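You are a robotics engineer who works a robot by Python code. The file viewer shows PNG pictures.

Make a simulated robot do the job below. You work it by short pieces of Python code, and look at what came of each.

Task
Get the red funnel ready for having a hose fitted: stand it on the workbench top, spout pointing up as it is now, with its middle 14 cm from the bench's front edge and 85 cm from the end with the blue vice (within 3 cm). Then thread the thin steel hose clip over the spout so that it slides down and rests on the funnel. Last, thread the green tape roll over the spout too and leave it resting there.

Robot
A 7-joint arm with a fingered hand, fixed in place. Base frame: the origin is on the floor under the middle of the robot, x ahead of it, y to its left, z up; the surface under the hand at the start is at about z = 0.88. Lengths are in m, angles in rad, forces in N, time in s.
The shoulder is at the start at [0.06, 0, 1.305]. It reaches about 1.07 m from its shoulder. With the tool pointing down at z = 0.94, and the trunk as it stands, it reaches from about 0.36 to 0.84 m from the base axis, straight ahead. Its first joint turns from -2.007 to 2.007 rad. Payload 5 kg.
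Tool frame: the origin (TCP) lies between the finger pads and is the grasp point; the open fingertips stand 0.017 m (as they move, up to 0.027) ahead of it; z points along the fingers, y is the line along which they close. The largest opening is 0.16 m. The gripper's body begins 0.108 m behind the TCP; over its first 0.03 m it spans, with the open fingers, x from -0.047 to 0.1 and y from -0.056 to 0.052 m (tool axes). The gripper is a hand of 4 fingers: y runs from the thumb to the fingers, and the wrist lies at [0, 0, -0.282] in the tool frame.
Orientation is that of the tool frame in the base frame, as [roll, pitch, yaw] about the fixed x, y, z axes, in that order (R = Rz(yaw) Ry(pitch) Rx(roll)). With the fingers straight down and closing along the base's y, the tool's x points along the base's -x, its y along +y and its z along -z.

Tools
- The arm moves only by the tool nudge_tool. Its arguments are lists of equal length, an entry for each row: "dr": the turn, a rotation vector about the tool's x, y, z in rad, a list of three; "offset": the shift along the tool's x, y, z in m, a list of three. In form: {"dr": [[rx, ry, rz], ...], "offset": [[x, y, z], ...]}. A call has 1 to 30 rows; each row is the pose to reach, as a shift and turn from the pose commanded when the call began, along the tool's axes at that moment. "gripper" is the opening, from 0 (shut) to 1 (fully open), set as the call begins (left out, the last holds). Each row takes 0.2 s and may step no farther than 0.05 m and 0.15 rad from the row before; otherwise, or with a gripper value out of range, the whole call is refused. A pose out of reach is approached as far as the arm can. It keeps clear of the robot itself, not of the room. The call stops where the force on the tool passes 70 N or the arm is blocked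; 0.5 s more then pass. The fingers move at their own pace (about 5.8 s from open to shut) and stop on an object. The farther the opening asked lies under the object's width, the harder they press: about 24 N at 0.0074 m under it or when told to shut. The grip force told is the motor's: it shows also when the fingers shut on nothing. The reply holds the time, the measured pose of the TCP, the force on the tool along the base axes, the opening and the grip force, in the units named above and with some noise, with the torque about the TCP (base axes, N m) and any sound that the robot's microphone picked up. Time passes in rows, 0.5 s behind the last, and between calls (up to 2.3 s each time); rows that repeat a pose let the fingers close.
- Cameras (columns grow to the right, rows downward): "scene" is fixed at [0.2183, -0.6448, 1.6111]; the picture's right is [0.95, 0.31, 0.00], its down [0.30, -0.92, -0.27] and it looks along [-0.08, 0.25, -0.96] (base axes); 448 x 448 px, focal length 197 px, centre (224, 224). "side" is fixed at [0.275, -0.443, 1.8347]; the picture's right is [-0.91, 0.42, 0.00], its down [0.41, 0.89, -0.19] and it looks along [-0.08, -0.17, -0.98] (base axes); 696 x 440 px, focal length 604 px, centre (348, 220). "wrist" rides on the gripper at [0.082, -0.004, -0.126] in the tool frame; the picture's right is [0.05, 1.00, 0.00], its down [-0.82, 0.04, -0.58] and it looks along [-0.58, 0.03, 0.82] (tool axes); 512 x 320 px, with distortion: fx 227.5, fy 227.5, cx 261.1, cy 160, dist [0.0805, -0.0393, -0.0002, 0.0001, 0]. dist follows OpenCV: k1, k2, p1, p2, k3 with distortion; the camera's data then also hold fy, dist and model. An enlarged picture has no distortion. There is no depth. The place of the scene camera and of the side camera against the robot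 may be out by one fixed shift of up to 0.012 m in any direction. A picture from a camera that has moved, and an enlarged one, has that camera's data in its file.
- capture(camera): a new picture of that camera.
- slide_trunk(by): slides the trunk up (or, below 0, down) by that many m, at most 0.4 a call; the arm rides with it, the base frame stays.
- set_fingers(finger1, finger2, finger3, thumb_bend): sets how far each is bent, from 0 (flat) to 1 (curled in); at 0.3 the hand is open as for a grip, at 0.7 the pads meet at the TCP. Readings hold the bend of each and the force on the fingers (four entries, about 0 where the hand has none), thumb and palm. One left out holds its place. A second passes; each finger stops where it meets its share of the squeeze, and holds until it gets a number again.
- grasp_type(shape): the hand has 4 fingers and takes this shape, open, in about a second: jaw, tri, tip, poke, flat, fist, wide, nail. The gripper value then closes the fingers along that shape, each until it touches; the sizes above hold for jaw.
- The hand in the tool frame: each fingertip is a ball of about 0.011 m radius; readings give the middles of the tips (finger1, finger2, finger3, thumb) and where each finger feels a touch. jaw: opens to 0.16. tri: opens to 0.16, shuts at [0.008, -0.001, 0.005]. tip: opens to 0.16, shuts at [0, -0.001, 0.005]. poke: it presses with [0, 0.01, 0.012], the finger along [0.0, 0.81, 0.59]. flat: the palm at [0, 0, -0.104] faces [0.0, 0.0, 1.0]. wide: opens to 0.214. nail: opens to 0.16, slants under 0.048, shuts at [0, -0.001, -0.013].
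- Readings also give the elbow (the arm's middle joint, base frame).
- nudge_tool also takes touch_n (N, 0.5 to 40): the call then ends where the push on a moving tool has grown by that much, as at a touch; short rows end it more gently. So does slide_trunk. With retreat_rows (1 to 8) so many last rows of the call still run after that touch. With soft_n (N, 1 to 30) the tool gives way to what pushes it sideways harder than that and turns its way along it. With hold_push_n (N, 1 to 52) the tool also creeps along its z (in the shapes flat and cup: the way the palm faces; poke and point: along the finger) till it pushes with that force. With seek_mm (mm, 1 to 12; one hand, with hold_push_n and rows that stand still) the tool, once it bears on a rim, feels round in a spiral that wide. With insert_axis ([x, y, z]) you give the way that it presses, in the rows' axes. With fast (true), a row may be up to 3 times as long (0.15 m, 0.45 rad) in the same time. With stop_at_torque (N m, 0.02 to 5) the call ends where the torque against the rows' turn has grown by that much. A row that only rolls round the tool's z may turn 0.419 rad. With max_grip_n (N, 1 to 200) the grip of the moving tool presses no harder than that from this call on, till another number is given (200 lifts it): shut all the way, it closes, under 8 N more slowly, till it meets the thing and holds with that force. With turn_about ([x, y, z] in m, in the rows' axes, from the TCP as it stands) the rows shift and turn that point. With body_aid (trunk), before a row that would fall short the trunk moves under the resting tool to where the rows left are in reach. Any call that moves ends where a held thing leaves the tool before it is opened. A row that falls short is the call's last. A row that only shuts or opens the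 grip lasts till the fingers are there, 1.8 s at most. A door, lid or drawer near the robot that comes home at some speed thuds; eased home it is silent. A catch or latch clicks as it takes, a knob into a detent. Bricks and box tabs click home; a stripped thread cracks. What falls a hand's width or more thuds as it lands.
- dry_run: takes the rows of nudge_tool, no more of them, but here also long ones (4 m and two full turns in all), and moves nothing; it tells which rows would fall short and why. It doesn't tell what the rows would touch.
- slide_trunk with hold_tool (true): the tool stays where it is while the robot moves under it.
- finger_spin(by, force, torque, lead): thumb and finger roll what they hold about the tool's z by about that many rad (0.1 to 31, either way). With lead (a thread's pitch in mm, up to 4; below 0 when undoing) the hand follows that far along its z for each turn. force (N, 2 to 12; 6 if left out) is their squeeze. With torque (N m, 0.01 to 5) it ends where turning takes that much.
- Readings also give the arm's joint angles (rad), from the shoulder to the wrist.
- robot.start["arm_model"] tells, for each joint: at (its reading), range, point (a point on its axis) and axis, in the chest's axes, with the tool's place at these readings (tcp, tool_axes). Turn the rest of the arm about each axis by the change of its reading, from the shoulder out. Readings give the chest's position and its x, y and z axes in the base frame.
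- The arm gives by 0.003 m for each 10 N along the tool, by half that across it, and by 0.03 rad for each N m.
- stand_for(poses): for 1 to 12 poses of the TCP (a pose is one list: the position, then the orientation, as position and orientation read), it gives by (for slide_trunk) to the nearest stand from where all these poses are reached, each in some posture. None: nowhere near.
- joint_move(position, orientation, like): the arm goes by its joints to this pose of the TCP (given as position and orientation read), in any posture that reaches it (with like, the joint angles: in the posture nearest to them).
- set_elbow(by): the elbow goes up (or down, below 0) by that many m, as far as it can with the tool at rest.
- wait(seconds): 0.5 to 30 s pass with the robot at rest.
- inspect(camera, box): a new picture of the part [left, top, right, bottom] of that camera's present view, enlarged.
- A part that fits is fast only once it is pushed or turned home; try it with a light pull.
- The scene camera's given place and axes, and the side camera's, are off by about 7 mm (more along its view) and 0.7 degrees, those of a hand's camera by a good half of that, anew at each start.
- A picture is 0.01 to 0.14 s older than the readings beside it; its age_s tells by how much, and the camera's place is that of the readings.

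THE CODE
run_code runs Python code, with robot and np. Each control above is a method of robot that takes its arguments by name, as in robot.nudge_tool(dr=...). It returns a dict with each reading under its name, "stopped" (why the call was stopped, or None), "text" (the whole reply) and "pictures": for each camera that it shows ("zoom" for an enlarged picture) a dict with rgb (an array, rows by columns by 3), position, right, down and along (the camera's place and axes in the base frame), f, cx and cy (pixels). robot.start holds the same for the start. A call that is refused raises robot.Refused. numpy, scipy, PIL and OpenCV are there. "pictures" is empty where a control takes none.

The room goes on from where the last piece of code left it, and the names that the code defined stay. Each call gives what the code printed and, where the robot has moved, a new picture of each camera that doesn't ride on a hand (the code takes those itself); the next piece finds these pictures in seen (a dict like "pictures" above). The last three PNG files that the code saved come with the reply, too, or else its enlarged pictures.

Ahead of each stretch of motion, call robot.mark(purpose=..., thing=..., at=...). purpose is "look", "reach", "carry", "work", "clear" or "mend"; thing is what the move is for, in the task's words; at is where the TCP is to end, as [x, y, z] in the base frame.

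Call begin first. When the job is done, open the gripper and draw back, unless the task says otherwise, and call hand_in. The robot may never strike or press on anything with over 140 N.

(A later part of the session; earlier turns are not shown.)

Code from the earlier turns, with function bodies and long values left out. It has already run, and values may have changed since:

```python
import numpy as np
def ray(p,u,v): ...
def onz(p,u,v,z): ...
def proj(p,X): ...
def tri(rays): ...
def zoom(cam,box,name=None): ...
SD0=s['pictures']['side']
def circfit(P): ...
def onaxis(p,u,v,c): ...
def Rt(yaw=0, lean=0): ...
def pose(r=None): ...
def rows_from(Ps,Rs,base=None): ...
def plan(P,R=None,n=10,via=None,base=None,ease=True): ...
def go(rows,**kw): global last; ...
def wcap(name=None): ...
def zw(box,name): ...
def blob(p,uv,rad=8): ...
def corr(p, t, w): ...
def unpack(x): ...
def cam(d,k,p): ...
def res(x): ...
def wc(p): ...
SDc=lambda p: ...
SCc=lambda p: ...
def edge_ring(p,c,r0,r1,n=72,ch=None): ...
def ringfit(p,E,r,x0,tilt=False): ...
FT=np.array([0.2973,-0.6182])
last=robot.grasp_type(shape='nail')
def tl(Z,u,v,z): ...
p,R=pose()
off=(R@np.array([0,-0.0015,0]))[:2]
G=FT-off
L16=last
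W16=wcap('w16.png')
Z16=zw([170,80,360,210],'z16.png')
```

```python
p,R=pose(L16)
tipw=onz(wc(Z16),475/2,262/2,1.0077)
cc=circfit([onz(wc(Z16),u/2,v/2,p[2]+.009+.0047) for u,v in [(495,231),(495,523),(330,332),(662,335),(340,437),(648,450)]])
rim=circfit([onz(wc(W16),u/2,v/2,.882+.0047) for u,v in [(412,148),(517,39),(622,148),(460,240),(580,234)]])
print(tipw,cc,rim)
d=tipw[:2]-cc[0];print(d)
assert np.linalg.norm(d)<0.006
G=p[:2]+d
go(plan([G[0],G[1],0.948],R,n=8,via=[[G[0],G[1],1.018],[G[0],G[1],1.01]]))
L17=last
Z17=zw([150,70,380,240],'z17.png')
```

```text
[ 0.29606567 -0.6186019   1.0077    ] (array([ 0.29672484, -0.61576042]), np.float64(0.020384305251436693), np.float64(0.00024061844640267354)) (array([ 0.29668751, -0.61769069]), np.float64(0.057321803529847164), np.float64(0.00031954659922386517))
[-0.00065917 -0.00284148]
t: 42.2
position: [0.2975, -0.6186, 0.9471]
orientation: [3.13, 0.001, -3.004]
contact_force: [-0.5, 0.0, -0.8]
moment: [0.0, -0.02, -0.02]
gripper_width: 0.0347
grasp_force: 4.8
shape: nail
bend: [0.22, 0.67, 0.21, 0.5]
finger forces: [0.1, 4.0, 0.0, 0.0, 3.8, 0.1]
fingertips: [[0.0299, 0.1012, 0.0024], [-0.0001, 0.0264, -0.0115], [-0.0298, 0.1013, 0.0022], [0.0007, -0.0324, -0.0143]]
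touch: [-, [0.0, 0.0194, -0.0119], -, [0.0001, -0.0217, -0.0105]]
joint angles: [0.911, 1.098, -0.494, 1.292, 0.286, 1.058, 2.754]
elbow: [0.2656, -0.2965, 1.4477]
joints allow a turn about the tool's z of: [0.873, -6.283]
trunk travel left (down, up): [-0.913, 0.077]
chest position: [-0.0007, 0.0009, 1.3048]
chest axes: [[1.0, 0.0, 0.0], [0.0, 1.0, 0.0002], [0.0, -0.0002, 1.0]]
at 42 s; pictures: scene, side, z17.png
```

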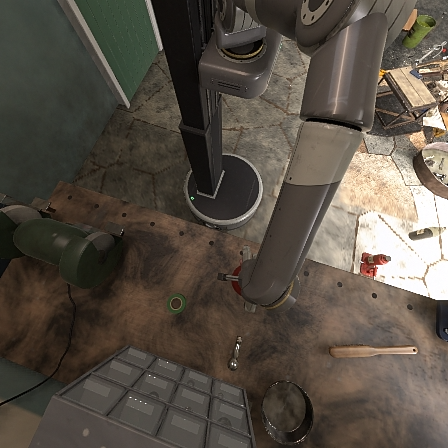

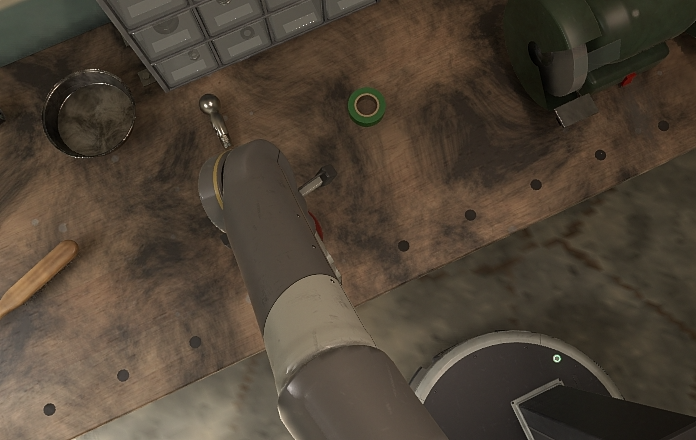

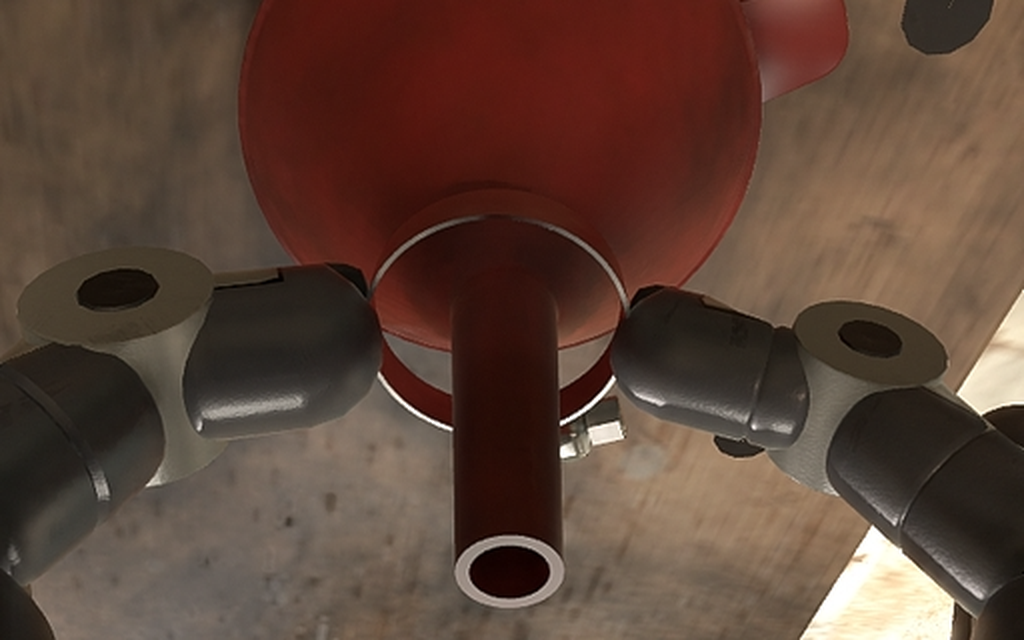

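```python
p,R=pose()
go(plan([p[0],p[1],0.939],R,n=3,ease=False),touch_n=2)
robot.mark(purpose='clear',thing='steel hose clip',at=[p[0],p[1],1.03])
go(dict(dr=[[0,0,0]],offset=[[0,0,0]]),gripper=0.30,max_grip_n=10)
L18=last
Z18=zw([150,70,380,240],'z18.png')
```

```text
t: 43.2
position: [0.2974, -0.6189, 0.9395]
orientation: [3.13, 0.001, -3.004]
contact_force: [-0.4, 0.1, 0.1]
moment: [0.02, 0.01, 0.0]
gripper_width: 0.0347
grasp_force: 4.8
shape: nail
bend: [0.22, 0.67, 0.21, 0.5]
finger forces: [0.1, 4.1, 0.0, 0.0, 3.8, 0.0]
fingertips: [[0.0299, 0.1012, 0.0024], [-0.0001, 0.0264, -0.0115], [-0.0298, 0.1013, 0.0022], [0.0007, -0.0324, -0.0143]]
touch: [-, [-0.0001, 0.0189, -0.0108], -, [0.0004, -0.0206, -0.01]]
joint angles: [0.915, 1.11, -0.492, 1.288, 0.295, 1.047, 2.752]
elbow: [0.2661, -0.2984, 1.4445]
joints allow a turn about the tool's z of: [0.873, -6.283]
trunk travel left (down, up): [-0.913, 0.077]
chest position: [-0.0006, 0.0009, 1.3048]
chest axes: [[1.0, 0.0, -0.0001], [0.0, 1.0, 0.0003], [0.0001, -0.0003, 1.0]]
t: 44.5
position: [0.2973, -0.6189, 0.9396]
orientation: [3.13, 0.001, -3.004]
contact_force: [-0.1, 0.6, -0.8]
mean force: [-0.02, 0.02, -0.02]
moment: [-0.01, 0.03, 0.04]
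gripper_width: 0.0489
grasp_force: 0.1
shape: nail
bend: [0.05, 0.62, 0.05, 0.45]
finger forces: [0.1, 0.0, 0.0, 0.1, 0.0, 0.0]
fingertips: [[0.0296, 0.1204, -0.0095], [-0.0001, 0.0346, -0.0104], [-0.03, 0.1212, -0.0122], [-0.0002, -0.0369, -0.0139]]
joint angles: [0.915, 1.11, -0.492, 1.288, 0.295, 1.047, 2.752]
elbow: [0.2661, -0.2984, 1.4445]
joints allow a turn about the tool's z of: [0.873, -6.283]
trunk travel left (down, up): [-0.913, 0.077]
chest position: [-0.0006, 0.0009, 1.3048]
chest axes: [[1.0, 0.0, 0.0], [0.0, 1.0, 0.0002], [0.0, -0.0002, 1.0]]
at 45 s; pictures: scene, side, z18.png
```

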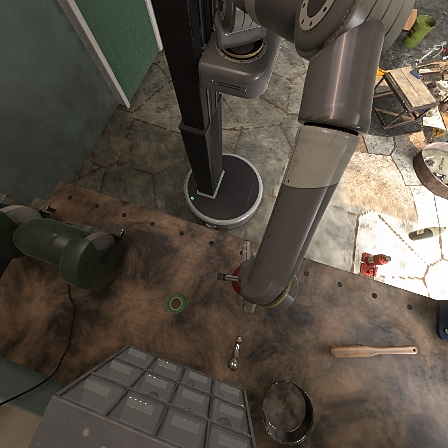

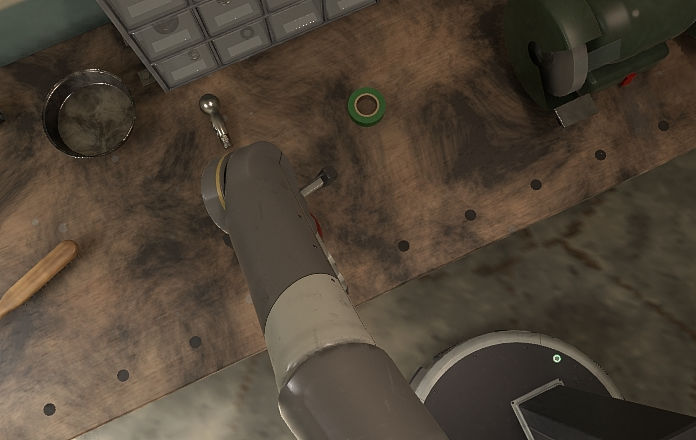

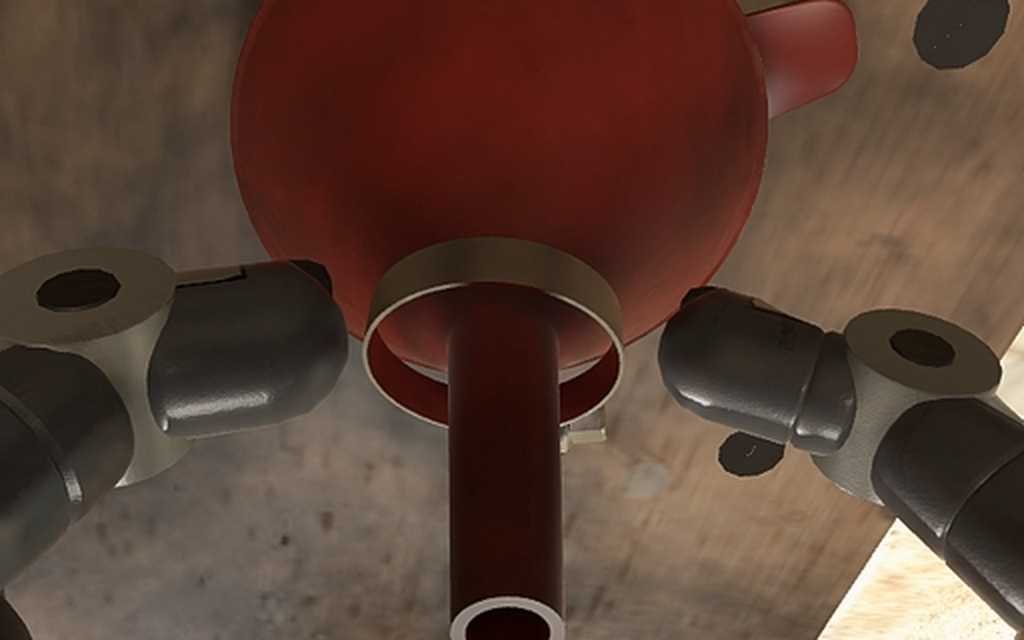

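```python
p,R=pose()
go(plan([p[0]-0.02,p[1]-0.003,1.03],R,n=6,via=[p+[0,0,0.06]]))
TP=np.array([0.087,-0.7642])
robot.mark(purpose='reach',thing='green tape roll',at=[TP[0],TP[1],0.90])
last=robot.grasp_type(shape='jaw')
RT=Rt(0.14,0)
go(plan([TP[0],TP[1],0.94],RT,n=11,via=[[0.11,-0.745,1.03]]),gripper=0.54)
L19=last
W19=wcap('w19.png')
Z19=zw([150,40,380,200],'z19.png')
Zf2=zoom('side',[235,185,345,295],'zf2.png')
```

```text
t: 46.1
position: [0.2776, -0.6204, 1.0308]
orientation: [3.13, 0.001, -3.006]
contact_force: [0.1, 0.1, -0.4]
moment: [0.01, 0.0, 0.01]
gripper_width: 0.0489
grasp_force: 0.0
shape: nail
bend: [0.02, 0.62, 0.02, 0.45]
finger forces: [0.0, 0.1, 0.1, 0.0, 0.1, 0.1]
fingertips: [[0.0295, 0.1228, -0.0134], [-0.0001, 0.0346, -0.0104], [-0.0297, 0.1231, -0.0131], [-0.0002, -0.0369, -0.0139]]
joint angles: [0.913, 0.953, -0.532, 1.339, 0.197, 1.173, 2.707]
elbow: [0.2495, -0.2774, 1.4992]
joints allow a turn about the tool's z of: [1.222, -6.283]
trunk travel left (down, up): [-0.913, 0.077]
chest position: [-0.0007, 0.0011, 1.3043]
chest axes: [[1.0, 0.0, 0.0], [0.0, 1.0, 0.0001], [0.0, -0.0001, 1.0]]
t: 49.7
position: [0.0883, -0.7673, 0.9388]
orientation: [-3.14, 0.003, -3.0]
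contact_force: [0.0, -0.7, 0.3]
moment: [-0.04, 0.02, -0.02]
gripper_width: 0.0872
grasp_force: 0.0
shape: jaw
bend: [0.48, 0.49, 0.49, 0.48]
finger forces: [0.1, 0.0, 0.0, 0.0, 0.0, 0.0]
fingertips: [[0.0299, 0.0543, 0.0061], [0.0001, 0.0522, 0.0064], [-0.03, 0.0536, 0.0059], [-0.0007, -0.057, 0.0035]]
joint angles: [1.396, 1.428, -0.511, 0.569, 0.131, 1.442, 2.475]
elbow: [0.1084, -0.3845, 1.3245]
joints allow a turn about the tool's z of: [0.524, -5.76]
trunk travel left (down, up): [-0.913, 0.077]
chest position: [-0.0006, 0.001, 1.3047]
chest axes: [[1.0, 0.0, -0.0001], [0.0, 1.0, 0.0001], [0.0001, -0.0001, 1.0]]
at 50 s; pictures: scene, side, w19.png, z19.png, zf2.png
```

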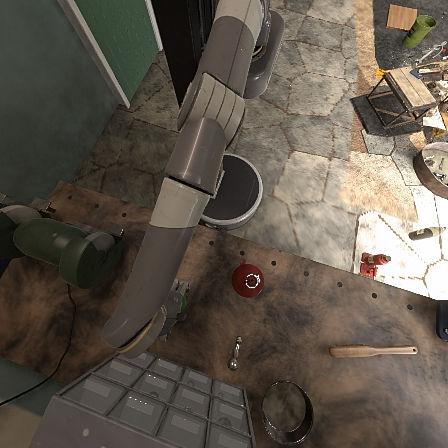

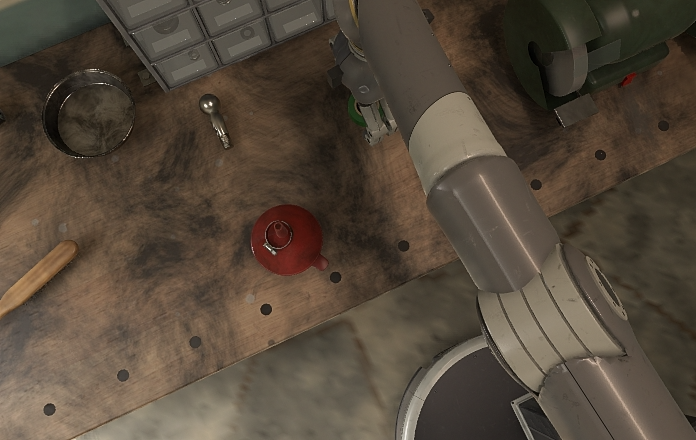

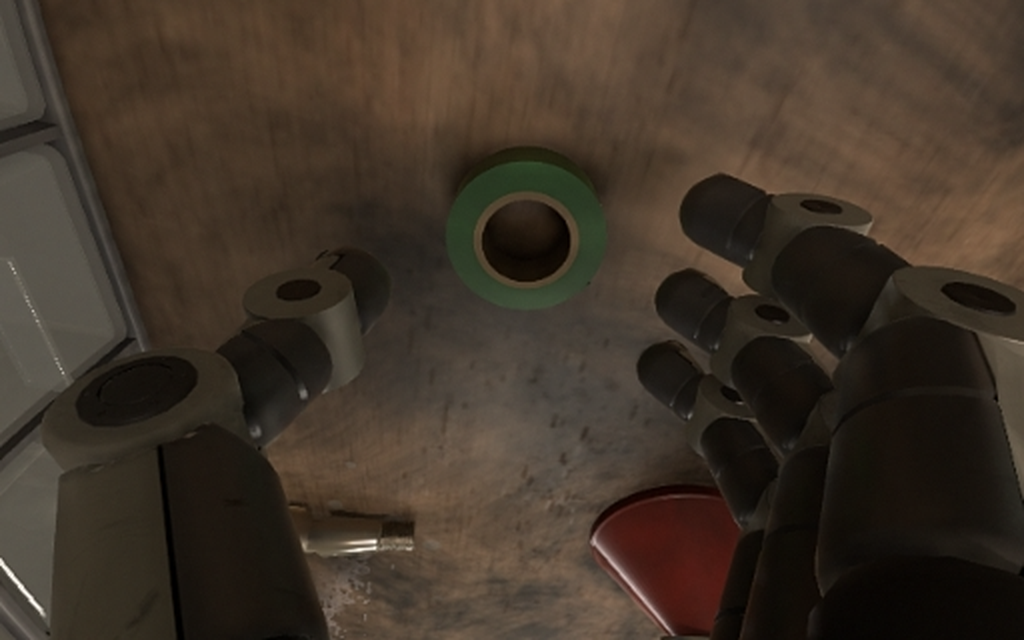

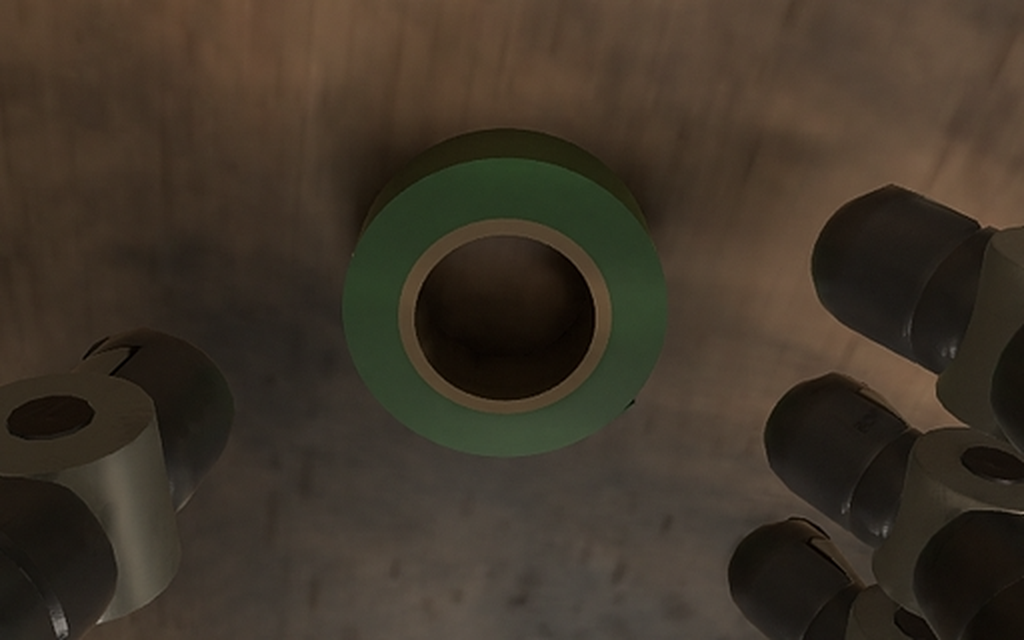

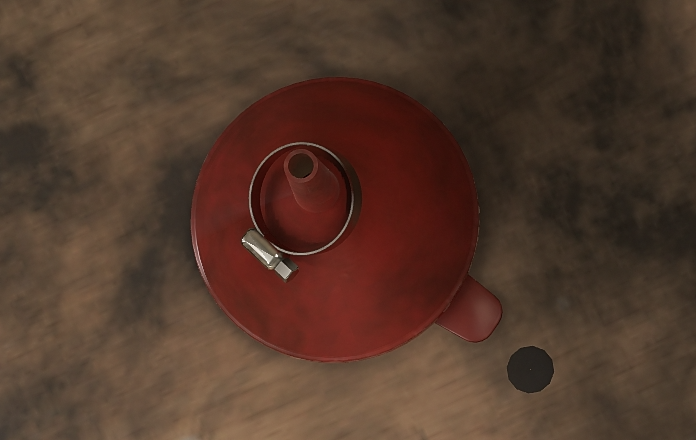

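```python
p,R=pose(L19)
for z in (.899,.902,.905):
    print(z,circfit([onz(wc(Z19),u/2,v/2,z) for u,v in [(342,308),(669,308),(506,157),(505,458)]]),circfit([onz(wc(Z19),u/2,v/2,z) for u,v in [(415,317),(596,317),(505,234),(505,400)]]))
a=onz(wc(Z19),506/2,157/2,.903);print('wall',onaxis(wc(Z19),506/2,127/2,a[:2]))
CT=circfit([onz(wc(Z19),u/2,v/2,.903) for u,v in [(342,308),(669,308),(506,157),(505,458)]])[0]
G=CT+(R@np.array([0.0004,0.001,0]))[:2];print(G)
print(robot.dry_run(**rows_from([[G[0],G[1],0.900]],[R]))['text'])
```

```text
0.899 (array([ 0.08830233, -0.76607826]), np.float64(0.03123922514289794), np.float64(2.5995307605127918e-05)) (array([ 0.08806637, -0.76609718]), np.float64(0.01733337493905328), np.float64(7.66943048993723e-06))
0.902 (array([ 0.08689204, -0.76636798]), np.float64(0.030660796934453425), np.float64(2.5513976229710847e-05)) (array([ 0.08666044, -0.76638655]), np.float64(0.017012428661831926), np.float64(7.527422648262675e-06))
0.905 (array([ 0.08548174, -0.7666577 ]), np.float64(0.03008236872599136), np.float64(2.5032644854234505e-05)) (array([ 0.08525452, -0.76667592]), np.float64(0.016691482384617977), np.float64(7.385414806588172e-06))
wall (np.float64(0.883996801754297), np.float64(5.413484819704221e-05), array([ 0.0564874 , -0.77229282,  0.8839968 ]))
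[ 0.08588483 -0.76553101]
every row is in reach
fingertips at the last pose, as now bent (base frame): [[0.047, -0.715, 0.894], [0.077, -0.712, 0.894], [0.107, -0.708, 0.894], [0.093, -0.821, 0.896]]
at 50 s; pictures: scene, side
```

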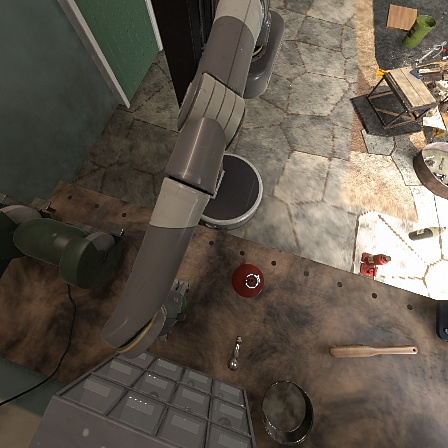

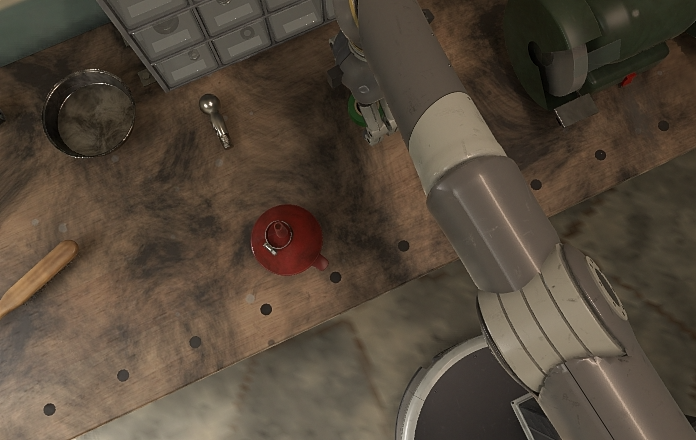

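```python
go(plan([G[0],G[1],0.9005],R,n=5,via=[[G[0],G[1],0.925]]),gripper=0.48)
L20=last
Z20=zw([150,50,380,210],'z20.png')
p,R=pose()
if np.linalg.norm(p[:2]-G)<0.003 and 0.8985<p[2]<0.902 and last['stopped'] is None:
    go(dict(dr=[[0,0,0]],offset=[[0,0,0]]),gripper=0.0,max_grip_n=8)
    L21=last
    Z21=zw([150,50,380,210],'z21.png')
```

```text
t: 51.2
position: [0.0841, -0.7642, 0.9007]
orientation: [-3.14, 0.003, -3.0]
contact_force: [-0.6, -0.4, 0.0]
moment: [-0.01, -0.02, -0.01]
gripper_width: 0.0762
grasp_force: 0.1
shape: jaw
bend: [0.51, 0.51, 0.51, 0.51]
finger forces: [0.1, 0.1, 0.0, 0.0, 0.1, 0.1]
fingertips: [[0.0299, 0.0488, 0.0071], [0.0, 0.0491, 0.006], [-0.0297, 0.0493, 0.0058], [-0.0001, -0.0511, 0.0037]]
joint angles: [1.412, 1.496, -0.504, 0.527, 0.15, 1.401, 2.494]
elbow: [0.1017, -0.3857, 1.2995]
joints allow a turn about the tool's z of: [0.524, -5.76]
trunk travel left (down, up): [-0.913, 0.077]
chest position: [-0.0007, 0.0009, 1.3047]
chest axes: [[1.0, 0.0, 0.0], [0.0, 1.0, 0.0002], [0.0, -0.0002, 1.0]]
t: 53.9
position: [0.0845, -0.7642, 0.9009]
orientation: [-3.14, 0.003, -3.0]
contact_force: [0.2, -0.1, 0.5]
mean force: [-0.18, 0.12, 0.27]
moment: [0.02, 0.03, -0.01]
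gripper_width: 0.0466
grasp_force: 7.8
shape: jaw
bend: [0.64, 0.56, 0.63, 0.56]
finger forces: [2.6, 1.7, 2.6, 0.0, 7.5, 0.0]
fingertips: [[0.0298, 0.0225, 0.0067], [0.0001, 0.0384, 0.0069], [-0.03, 0.0248, 0.007], [0.0001, -0.042, 0.0042]]
touch: [[0.0248, 0.0156, 0.0066], [-0.0021, 0.0305, 0.0069], [-0.0242, 0.0191, 0.0078], [-0.0006, -0.0325, 0.0042]]
joint angles: [1.412, 1.496, -0.504, 0.527, 0.15, 1.403, 2.494]
elbow: [0.1017, -0.3857, 1.2995]
joints allow a turn about the tool's z of: [0.524, -5.76]
trunk travel left (down, up): [-0.913, 0.077]
chest position: [-0.0007, 0.0009, 1.3047]
chest axes: [[1.0, 0.0, 0.0], [0.0, 1.0, 0.0002], [0.0, -0.0002, 1.0]]
at 54 s; pictures: scene, side, z20.png, z21.png
```

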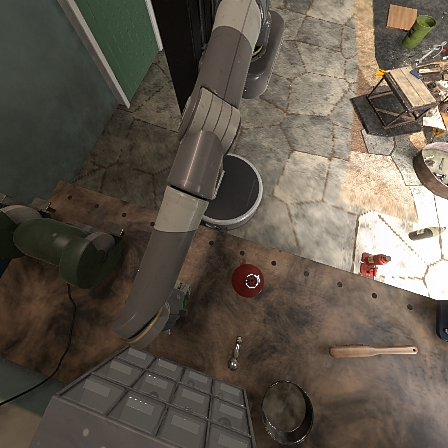

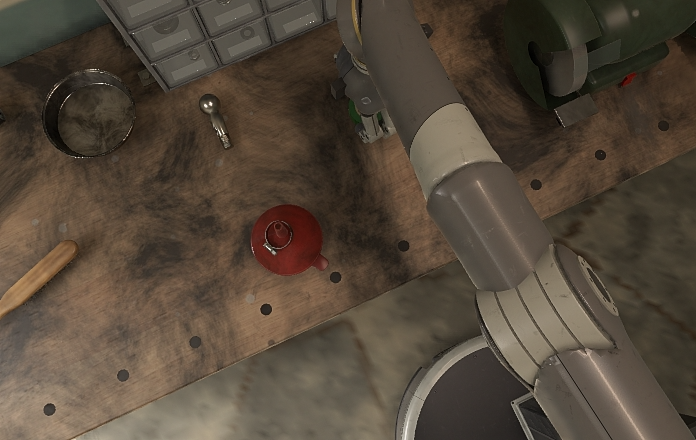

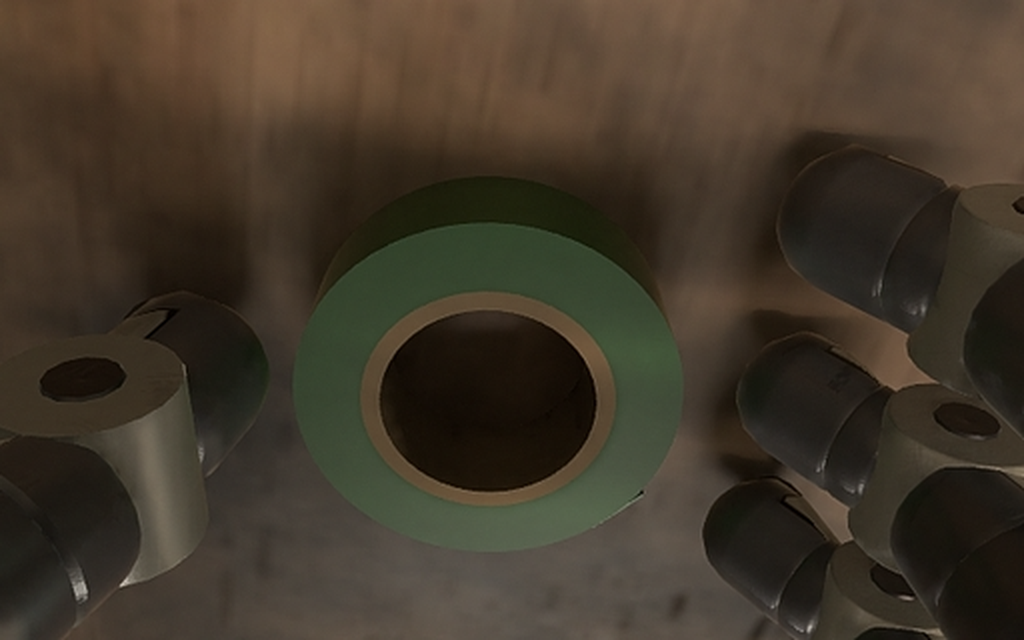

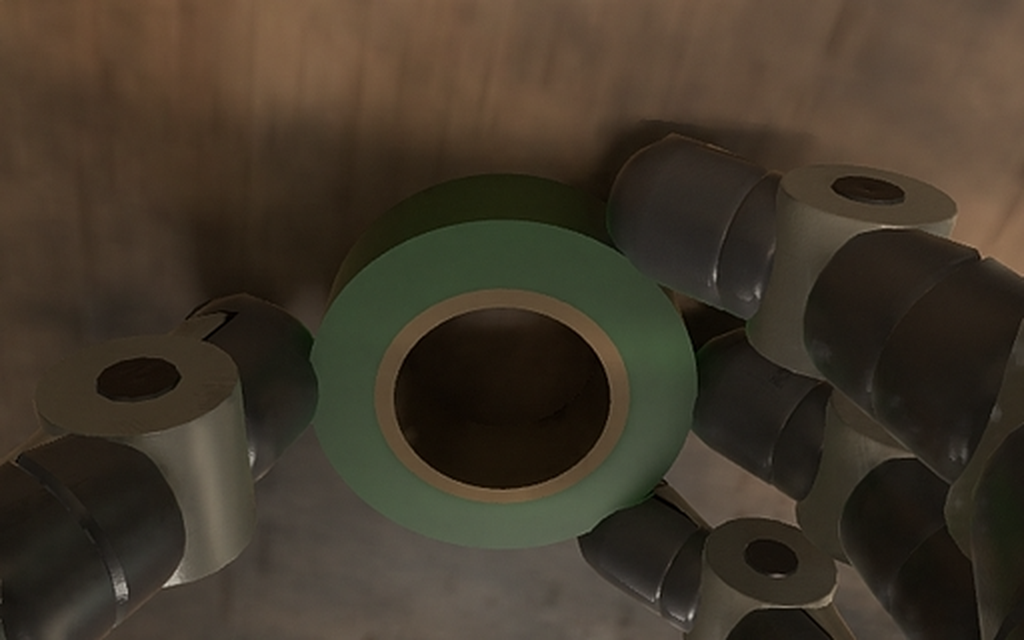

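```python
p,R=pose()
G=FT-(R@np.array([-0.001,-0.001,0]))[:2]
robot.mark(purpose='carry',thing='green tape roll',at=[G[0],G[1],0.974])
go(plan([G[0],G[1],1.042],R,n=15,via=[p+[0.0,0.005,0.12],[G[0]-0.06,G[1]-0.04,1.075]]))
L22=last
W22=wcap('w22.png')
Z22=zw([150,50,380,210],'z22.png')
```

```text
t: 57.4
position: [0.2969, -0.6171, 1.0404]
orientation: [3.139, 0.001, -2.999]
contact_force: [-0.2, 0.4, -1.1]
moment: [-0.02, 0.06, 0.01]
gripper_width: 0.0469
grasp_force: 7.4
shape: jaw
bend: [0.64, 0.56, 0.63, 0.55]
finger forces: [2.7, 1.9, 2.8, 0.1, 8.0, 0.1]
fingertips: [[0.0301, 0.0227, 0.0056], [0.0001, 0.04, 0.0061], [-0.03, 0.0241, 0.0064], [0.0001, -0.042, 0.0042]]
touch: [[0.0252, 0.0156, 0.006], [-0.002, 0.029, 0.0054], [-0.0242, 0.0191, 0.0069], [-0.0001, -0.0325, 0.004]]
joint angles: [0.878, 0.941, -0.543, 1.339, 0.194, 1.182, 2.733]
elbow: [0.2547, -0.2681, 1.5037]
joints allow a turn about the tool's z of: [1.222, -6.283]
trunk travel left (down, up): [-0.913, 0.077]
chest position: [-0.0, 0.0002, 1.3038]
chest axes: [[1.0, 0.0, -0.0001], [0.0, 1.0, 0.0002], [0.0001, -0.0002, 1.0]]
at 57 s; pictures: scene, side, w22.png, z22.png
```

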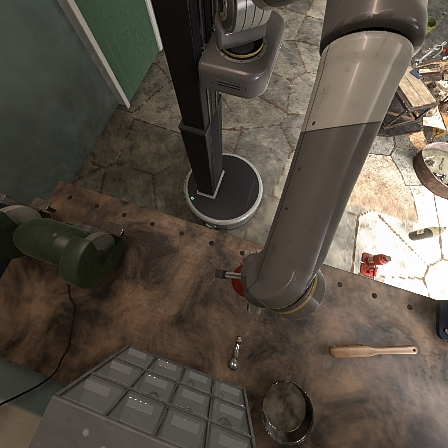

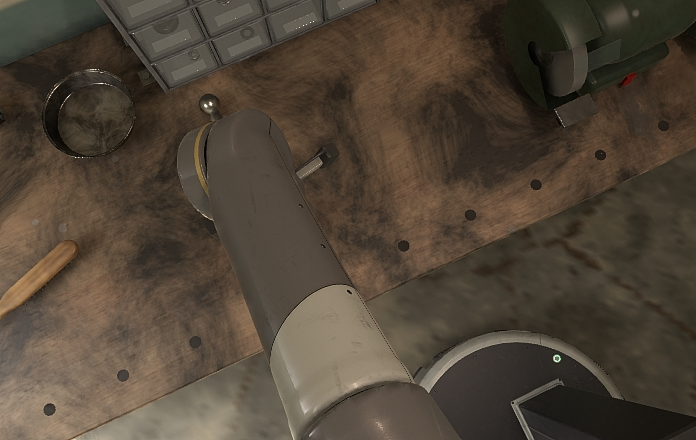

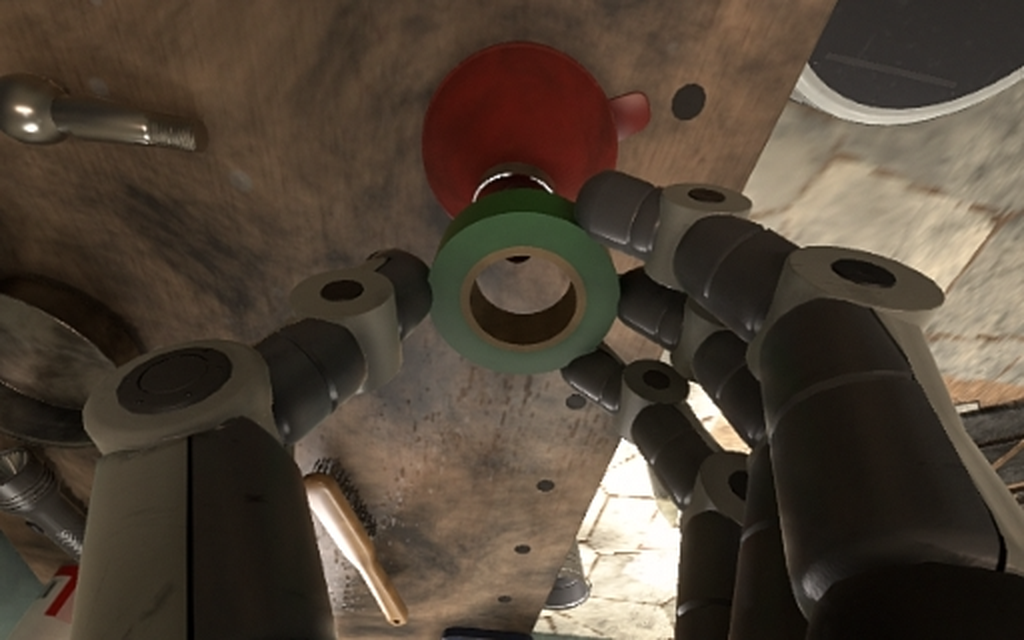

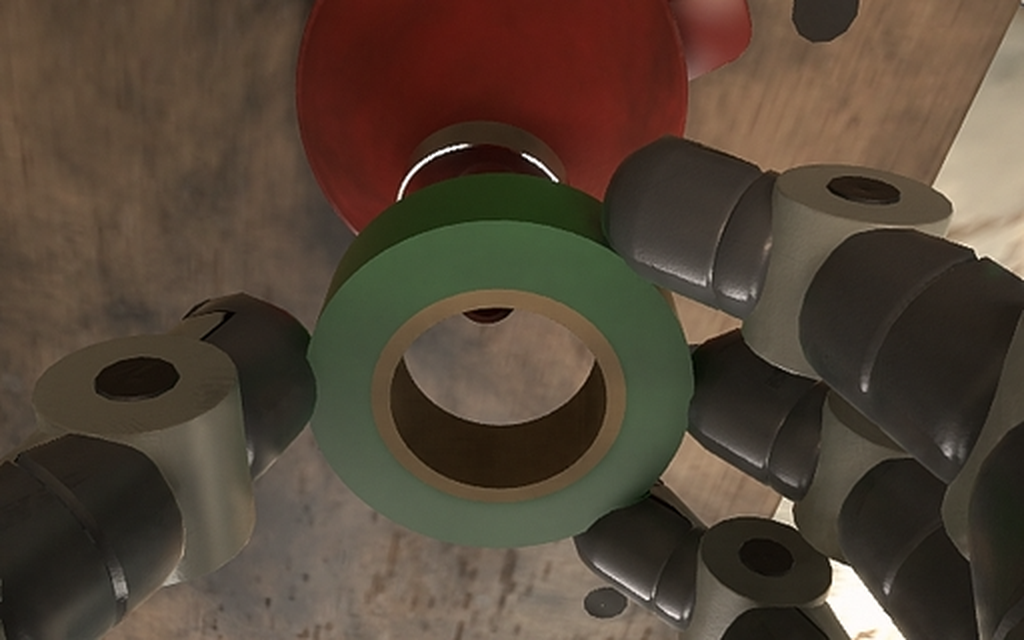

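```python
p,R=pose(L22)
cc=circfit([onz(wc(Z22),u/2,v/2,p[2]-.002+.0047) for u,v in [(390,397),(608,397),(499,307),(499,488)]])
e=onz(wc(Z22),488/2,324/2,1.0077);tipw=e[:2]+0.0063*R[:2,0]
rim=circfit([onz(wc(W22),u/2,v/2,.882+.0047) for u,v in [(422,144),(520,41),(618,144),(452,217)]])
print(cc,tipw,rim)
d=tipw-cc[0];print(d)
assert np.linalg.norm(d)<0.005
G=p[:2]+d
go(plan([G[0],G[1],0.984],R,n=7,via=[[G[0],G[1],1.036],[G[0],G[1],1.03]]))
Z23=zw([150,50,380,210],'z23.png')
p,R=pose()
go(plan([p[0],p[1],0.967],R,n=9,ease=False),touch_n=2)
L24=last
Z24=zw([150,50,380,210],'z24.png')
```

```text
(array([ 0.29711929, -0.61607881]), np.float64(0.016775640302816596), np.float64(0.00011722473808043926)) [ 0.29610292 -0.61795725] (array([ 0.29654158, -0.61745085]), np.float64(0.05702086925055913), np.float64(4.572232859049438e-05))
[-0.00101637 -0.00187844]
t: 59.1
position: [0.2951, -0.619, 0.9848]
orientation: [-3.138, 0.001, -3.001]
contact_force: [-0.6, 0.4, -0.4]
moment: [0.02, 0.0, 0.01]
gripper_width: 0.0469
grasp_force: 7.9
shape: jaw
bend: [0.64, 0.56, 0.63, 0.55]
finger forces: [2.7, 2.0, 2.9, 0.1, 7.9, 0.0]
fingertips: [[0.0301, 0.0227, 0.0056], [0.0001, 0.04, 0.0061], [-0.03, 0.0241, 0.0064], [0.0001, -0.042, 0.0042]]
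touch: [[0.0254, 0.0159, 0.0064], [-0.0017, 0.0294, 0.007], [-0.0244, 0.0192, 0.0067], [0.0007, -0.0329, 0.0044]]
joint angles: [0.906, 1.019, -0.497, 1.333, 0.25, 1.075, 2.752]
elbow: [0.2604, -0.2845, 1.476]
joints allow a turn about the tool's z of: [0.873, -6.283]
trunk travel left (down, up): [-0.913, 0.077]
chest position: [-0.0002, 0.0001, 1.3033]
chest axes: [[1.0, 0.0, 0.0], [0.0, 1.0, 0.0003], [0.0, -0.0003, 1.0]]
t: 61.1
position: [0.2952, -0.6199, 0.9738]
orientation: [-3.138, 0.001, -3.001]
contact_force: [-0.2, -0.1, 0.3]
moment: [-0.01, -0.01, 0.03]
gripper_width: 0.0469
grasp_force: 8.1
shape: jaw
bend: [0.64, 0.56, 0.63, 0.55]
finger forces: [2.8, 1.9, 3.0, 0.1, 7.8, 0.0]
fingertips: [[0.0301, 0.0227, 0.0056], [0.0001, 0.04, 0.0061], [-0.03, 0.0241, 0.0064], [0.0001, -0.042, 0.0042]]
touch: [[0.0252, 0.0162, 0.0063], [-0.0017, 0.0306, 0.0053], [-0.0238, 0.0189, 0.0071], [-0.0001, -0.0321, 0.0034]]
joint angles: [0.909, 1.038, -0.494, 1.33, 0.264, 1.058, 2.752]
elbow: [0.2622, -0.2872, 1.4711]
joints allow a turn about the tool's z of: [0.873, -6.283]
trunk travel left (down, up): [-0.913, 0.077]
chest position: [-0.0, 0.0004, 1.3031]
chest axes: [[1.0, 0.0, 0.0], [0.0, 1.0, 0.0001], [0.0, -0.0001, 1.0]]
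stopped in row 8: the force on the tool changed by as much as was asked; the commanded pose now lies on the row's line, as far along as the tool got
at 61 s; pictures: scene, side, z23.png, z24.png
```

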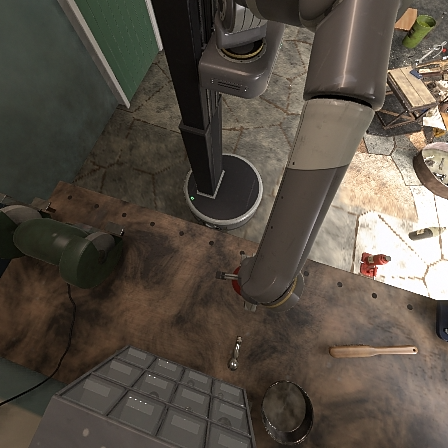

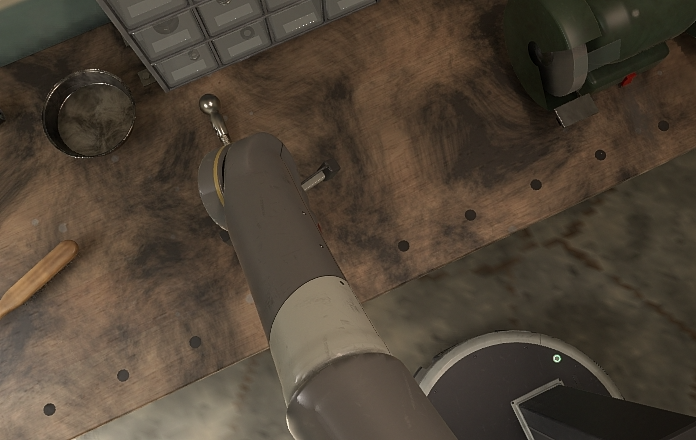

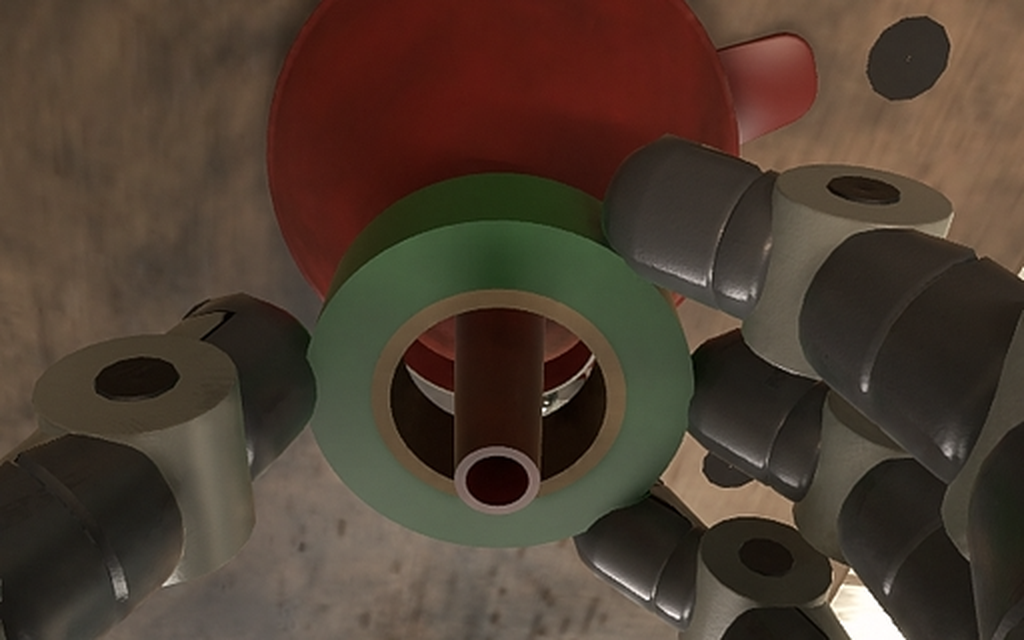

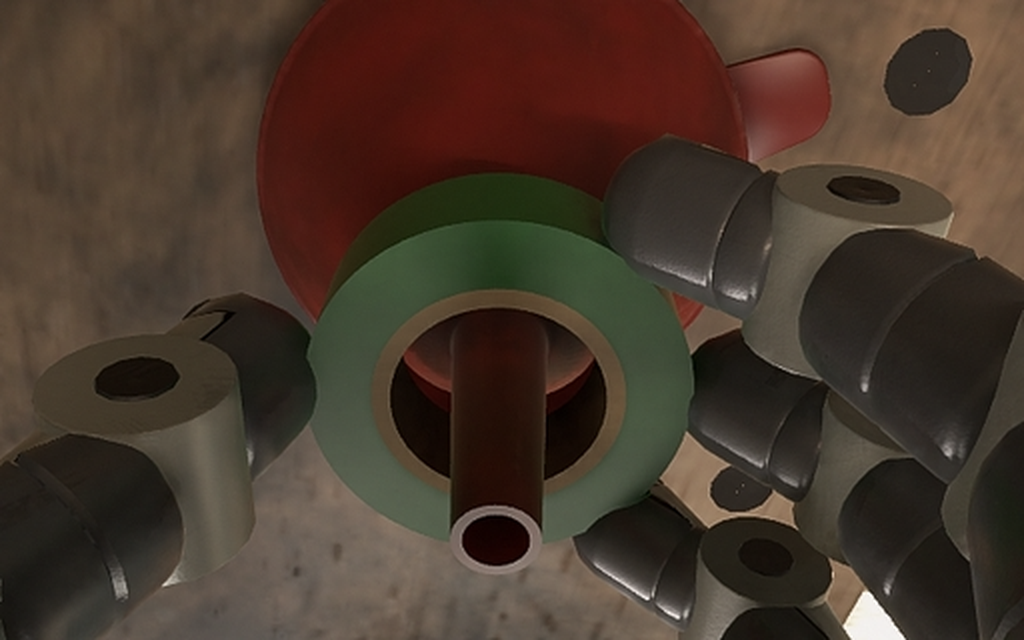

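```python
robot.mark(purpose='clear',thing='green tape roll',at=[0.10,-0.59,1.15])
go(dict(dr=[[0,0,0]]*3,offset=[[0,0,0]]*3),gripper=0.62)
Z25=zw([150,50,380,210],'z25.png')
if max(last['finger forces'])<0.4 and last['gripper_width']>0.072:
    p,R=pose()
    go(plan([0.10,-0.59,1.15],R,n=13,via=[p+[0,0,0.12],p+[0,0,0.17]]),gripper=1.0)
    Zf3=zoom('side',[235,185,345,295],'zf3.png')
    W26=wcap('w26.png')
```

```text
t: 62.8
position: [0.2941, -0.6186, 0.9725]
orientation: [-3.136, 0.001, -3.001]
contact_force: [0.0, 0.2, -0.1]
mean force: [-0.06, 0.1, -0.16]
moment: [0.02, 0.01, 0.01]
gripper_width: 0.0997
grasp_force: 0.1
shape: jaw
bend: [0.45, 0.45, 0.45, 0.45]
finger forces: [0.0, 0.0, 0.1, 0.1, 0.0, 0.1]
fingertips: [[0.0293, 0.0598, 0.0057], [0.0004, 0.0609, 0.0071], [-0.0303, 0.0601, 0.0063], [-0.0005, -0.062, 0.0038]]
joint angles: [0.908, 1.037, -0.494, 1.333, 0.265, 1.056, 2.751]
elbow: [0.2622, -0.2872, 1.4711]
joints allow a turn about the tool's z of: [0.873, -6.283]
trunk travel left (down, up): [-0.913, 0.077]
chest position: [0.0001, 0.0003, 1.3032]
chest axes: [[1.0, 0.0, 0.0], [0.0, 1.0, 0.0002], [0.0, -0.0002, 1.0]]
t: 65.9
position: [0.1006, -0.5918, 1.1521]
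orientation: [-3.14, 0.001, -2.999]
contact_force: [0.2, 0.3, -0.3]
moment: [-0.02, -0.03, -0.04]
gripper_width: 0.1588
grasp_force: 0.1
shape: jaw
bend: [0.3, 0.3, 0.3, 0.31]
finger forces: [0.0, 0.0, 0.0, 0.0, 0.1, 0.0]
fingertips: [[0.0297, 0.0897, 0.0066], [-0.0001, 0.0909, 0.0056], [-0.0301, 0.0899, 0.0064], [-0.0005, -0.0919, 0.0037]]
joint angles: [1.054, 0.644, -0.635, 1.576, 0.079, 1.248, 2.421]
elbow: [0.1665, -0.2342, 1.5952]
joints allow a turn about the tool's z of: [1.92, -5.934]
trunk travel left (down, up): [-0.913, 0.077]
chest position: [-0.0, 0.0002, 1.3032]
chest axes: [[1.0, 0.0, 0.0], [0.0, 1.0, 0.0003], [0.0, -0.0003, 1.0]]
at 66 s; pictures: scene, side, z25.png, zf3.png, w26.png
```

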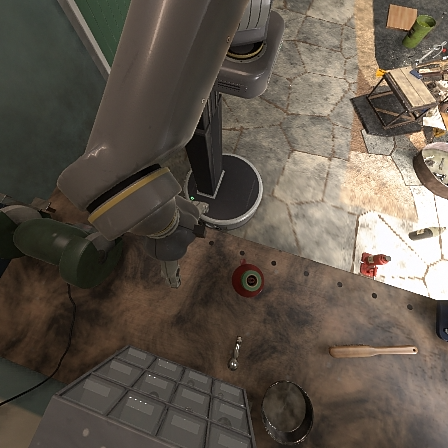

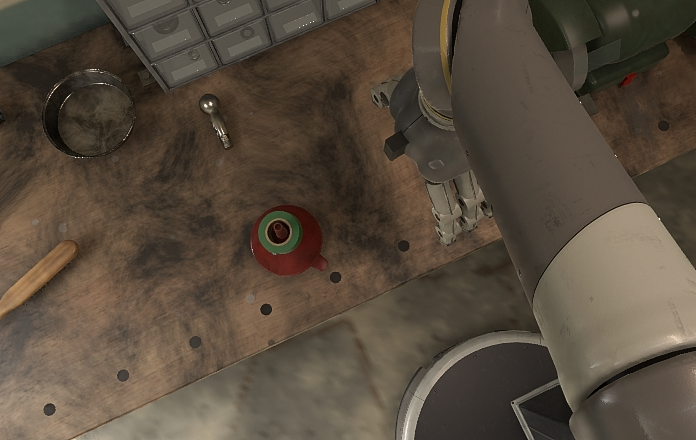

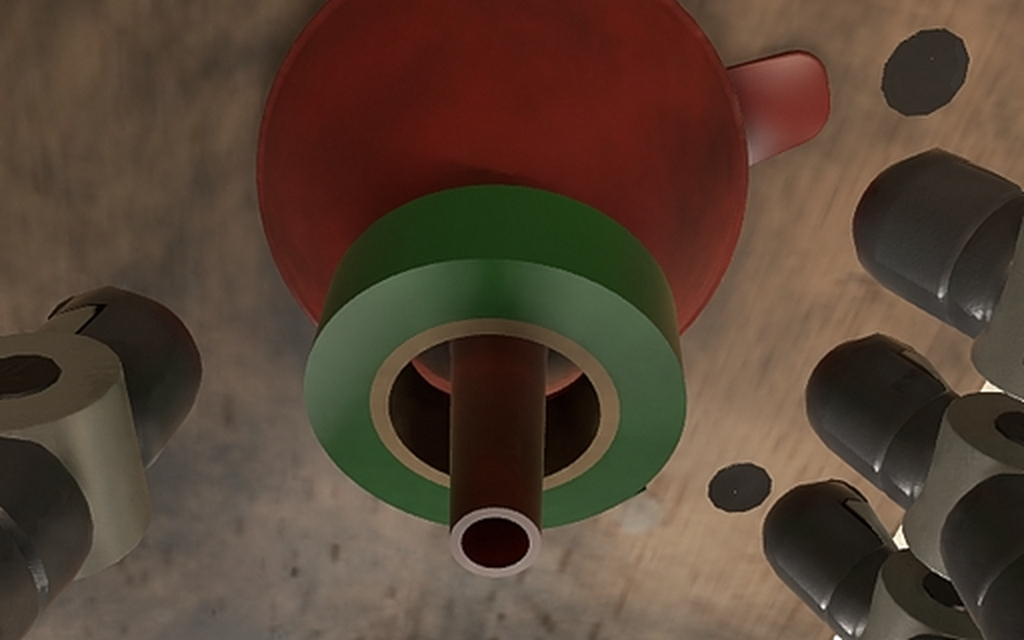

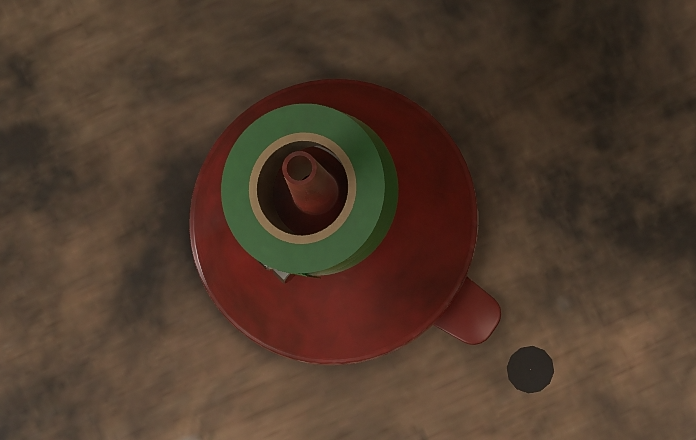

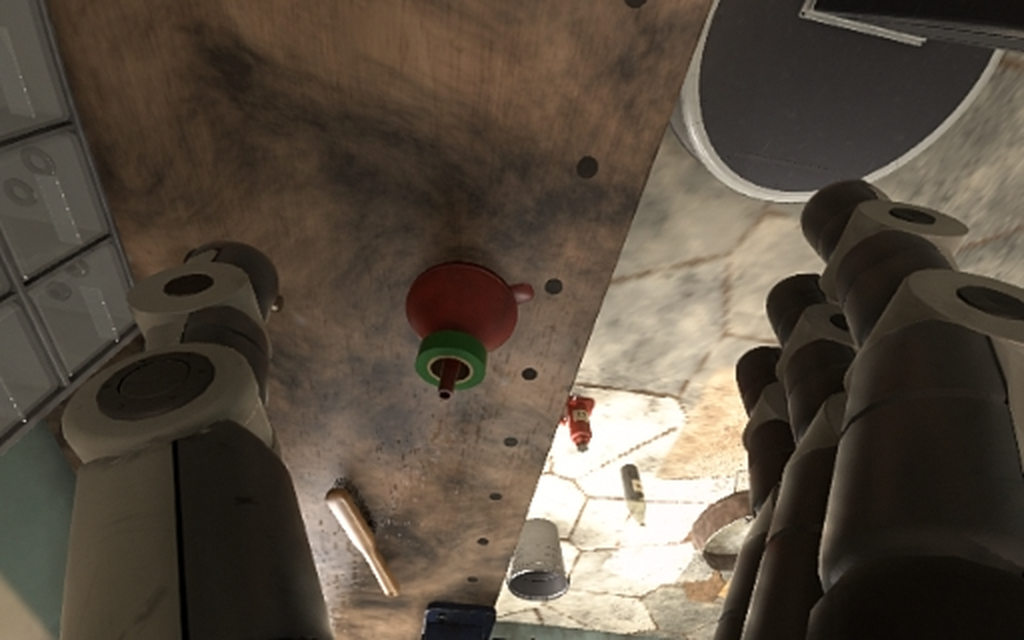

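```python
c=circfit([onz(SDc(Zf3),u,v,.8835) for u,v in [(190,222),(334,79),(478,222),(334,364)]]);print(c)
e0,e1=[onz(SDc(SD0),u/2,v/2,.8817)[:2] for u,v in [(150,878),(700,622)]]
t=(e0-e1)/np.linalg.norm(e0-e1);v=c[0]-e1
print('from front edge',abs(t[0]*v[1]-t[1]*v[0]),'from vice end',1.141-c[0][0],'to',1.155-c[0][0])
a=zw([175,115,290,210],'zend.png');b=zoom('scene',[210,240,285,315],'zend2.png')
```

```text
(array([ 0.2980059 , -0.61766005]), np.float64(0.057580426074914884), np.float64(3.470881164005139e-05))
from front edge 0.14444273886743367 from vice end 0.8429941015558454 to 0.8569941015558454
at 66 s; pictures: zend.png, zend2.png
```

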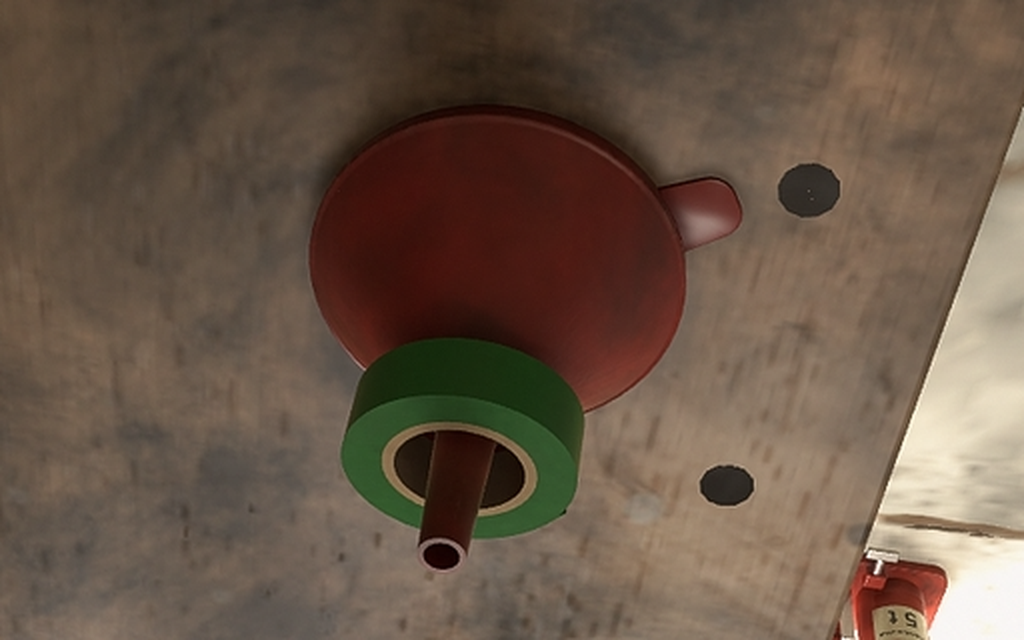

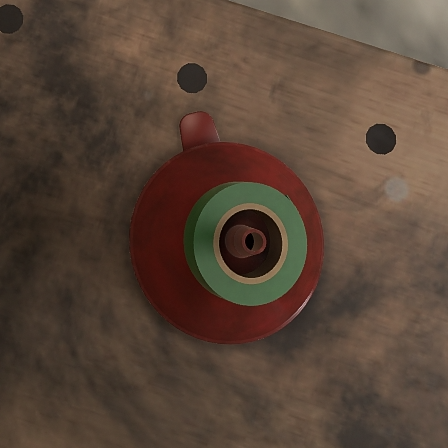

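Request:
hand_in()

```text
Handed in.
```

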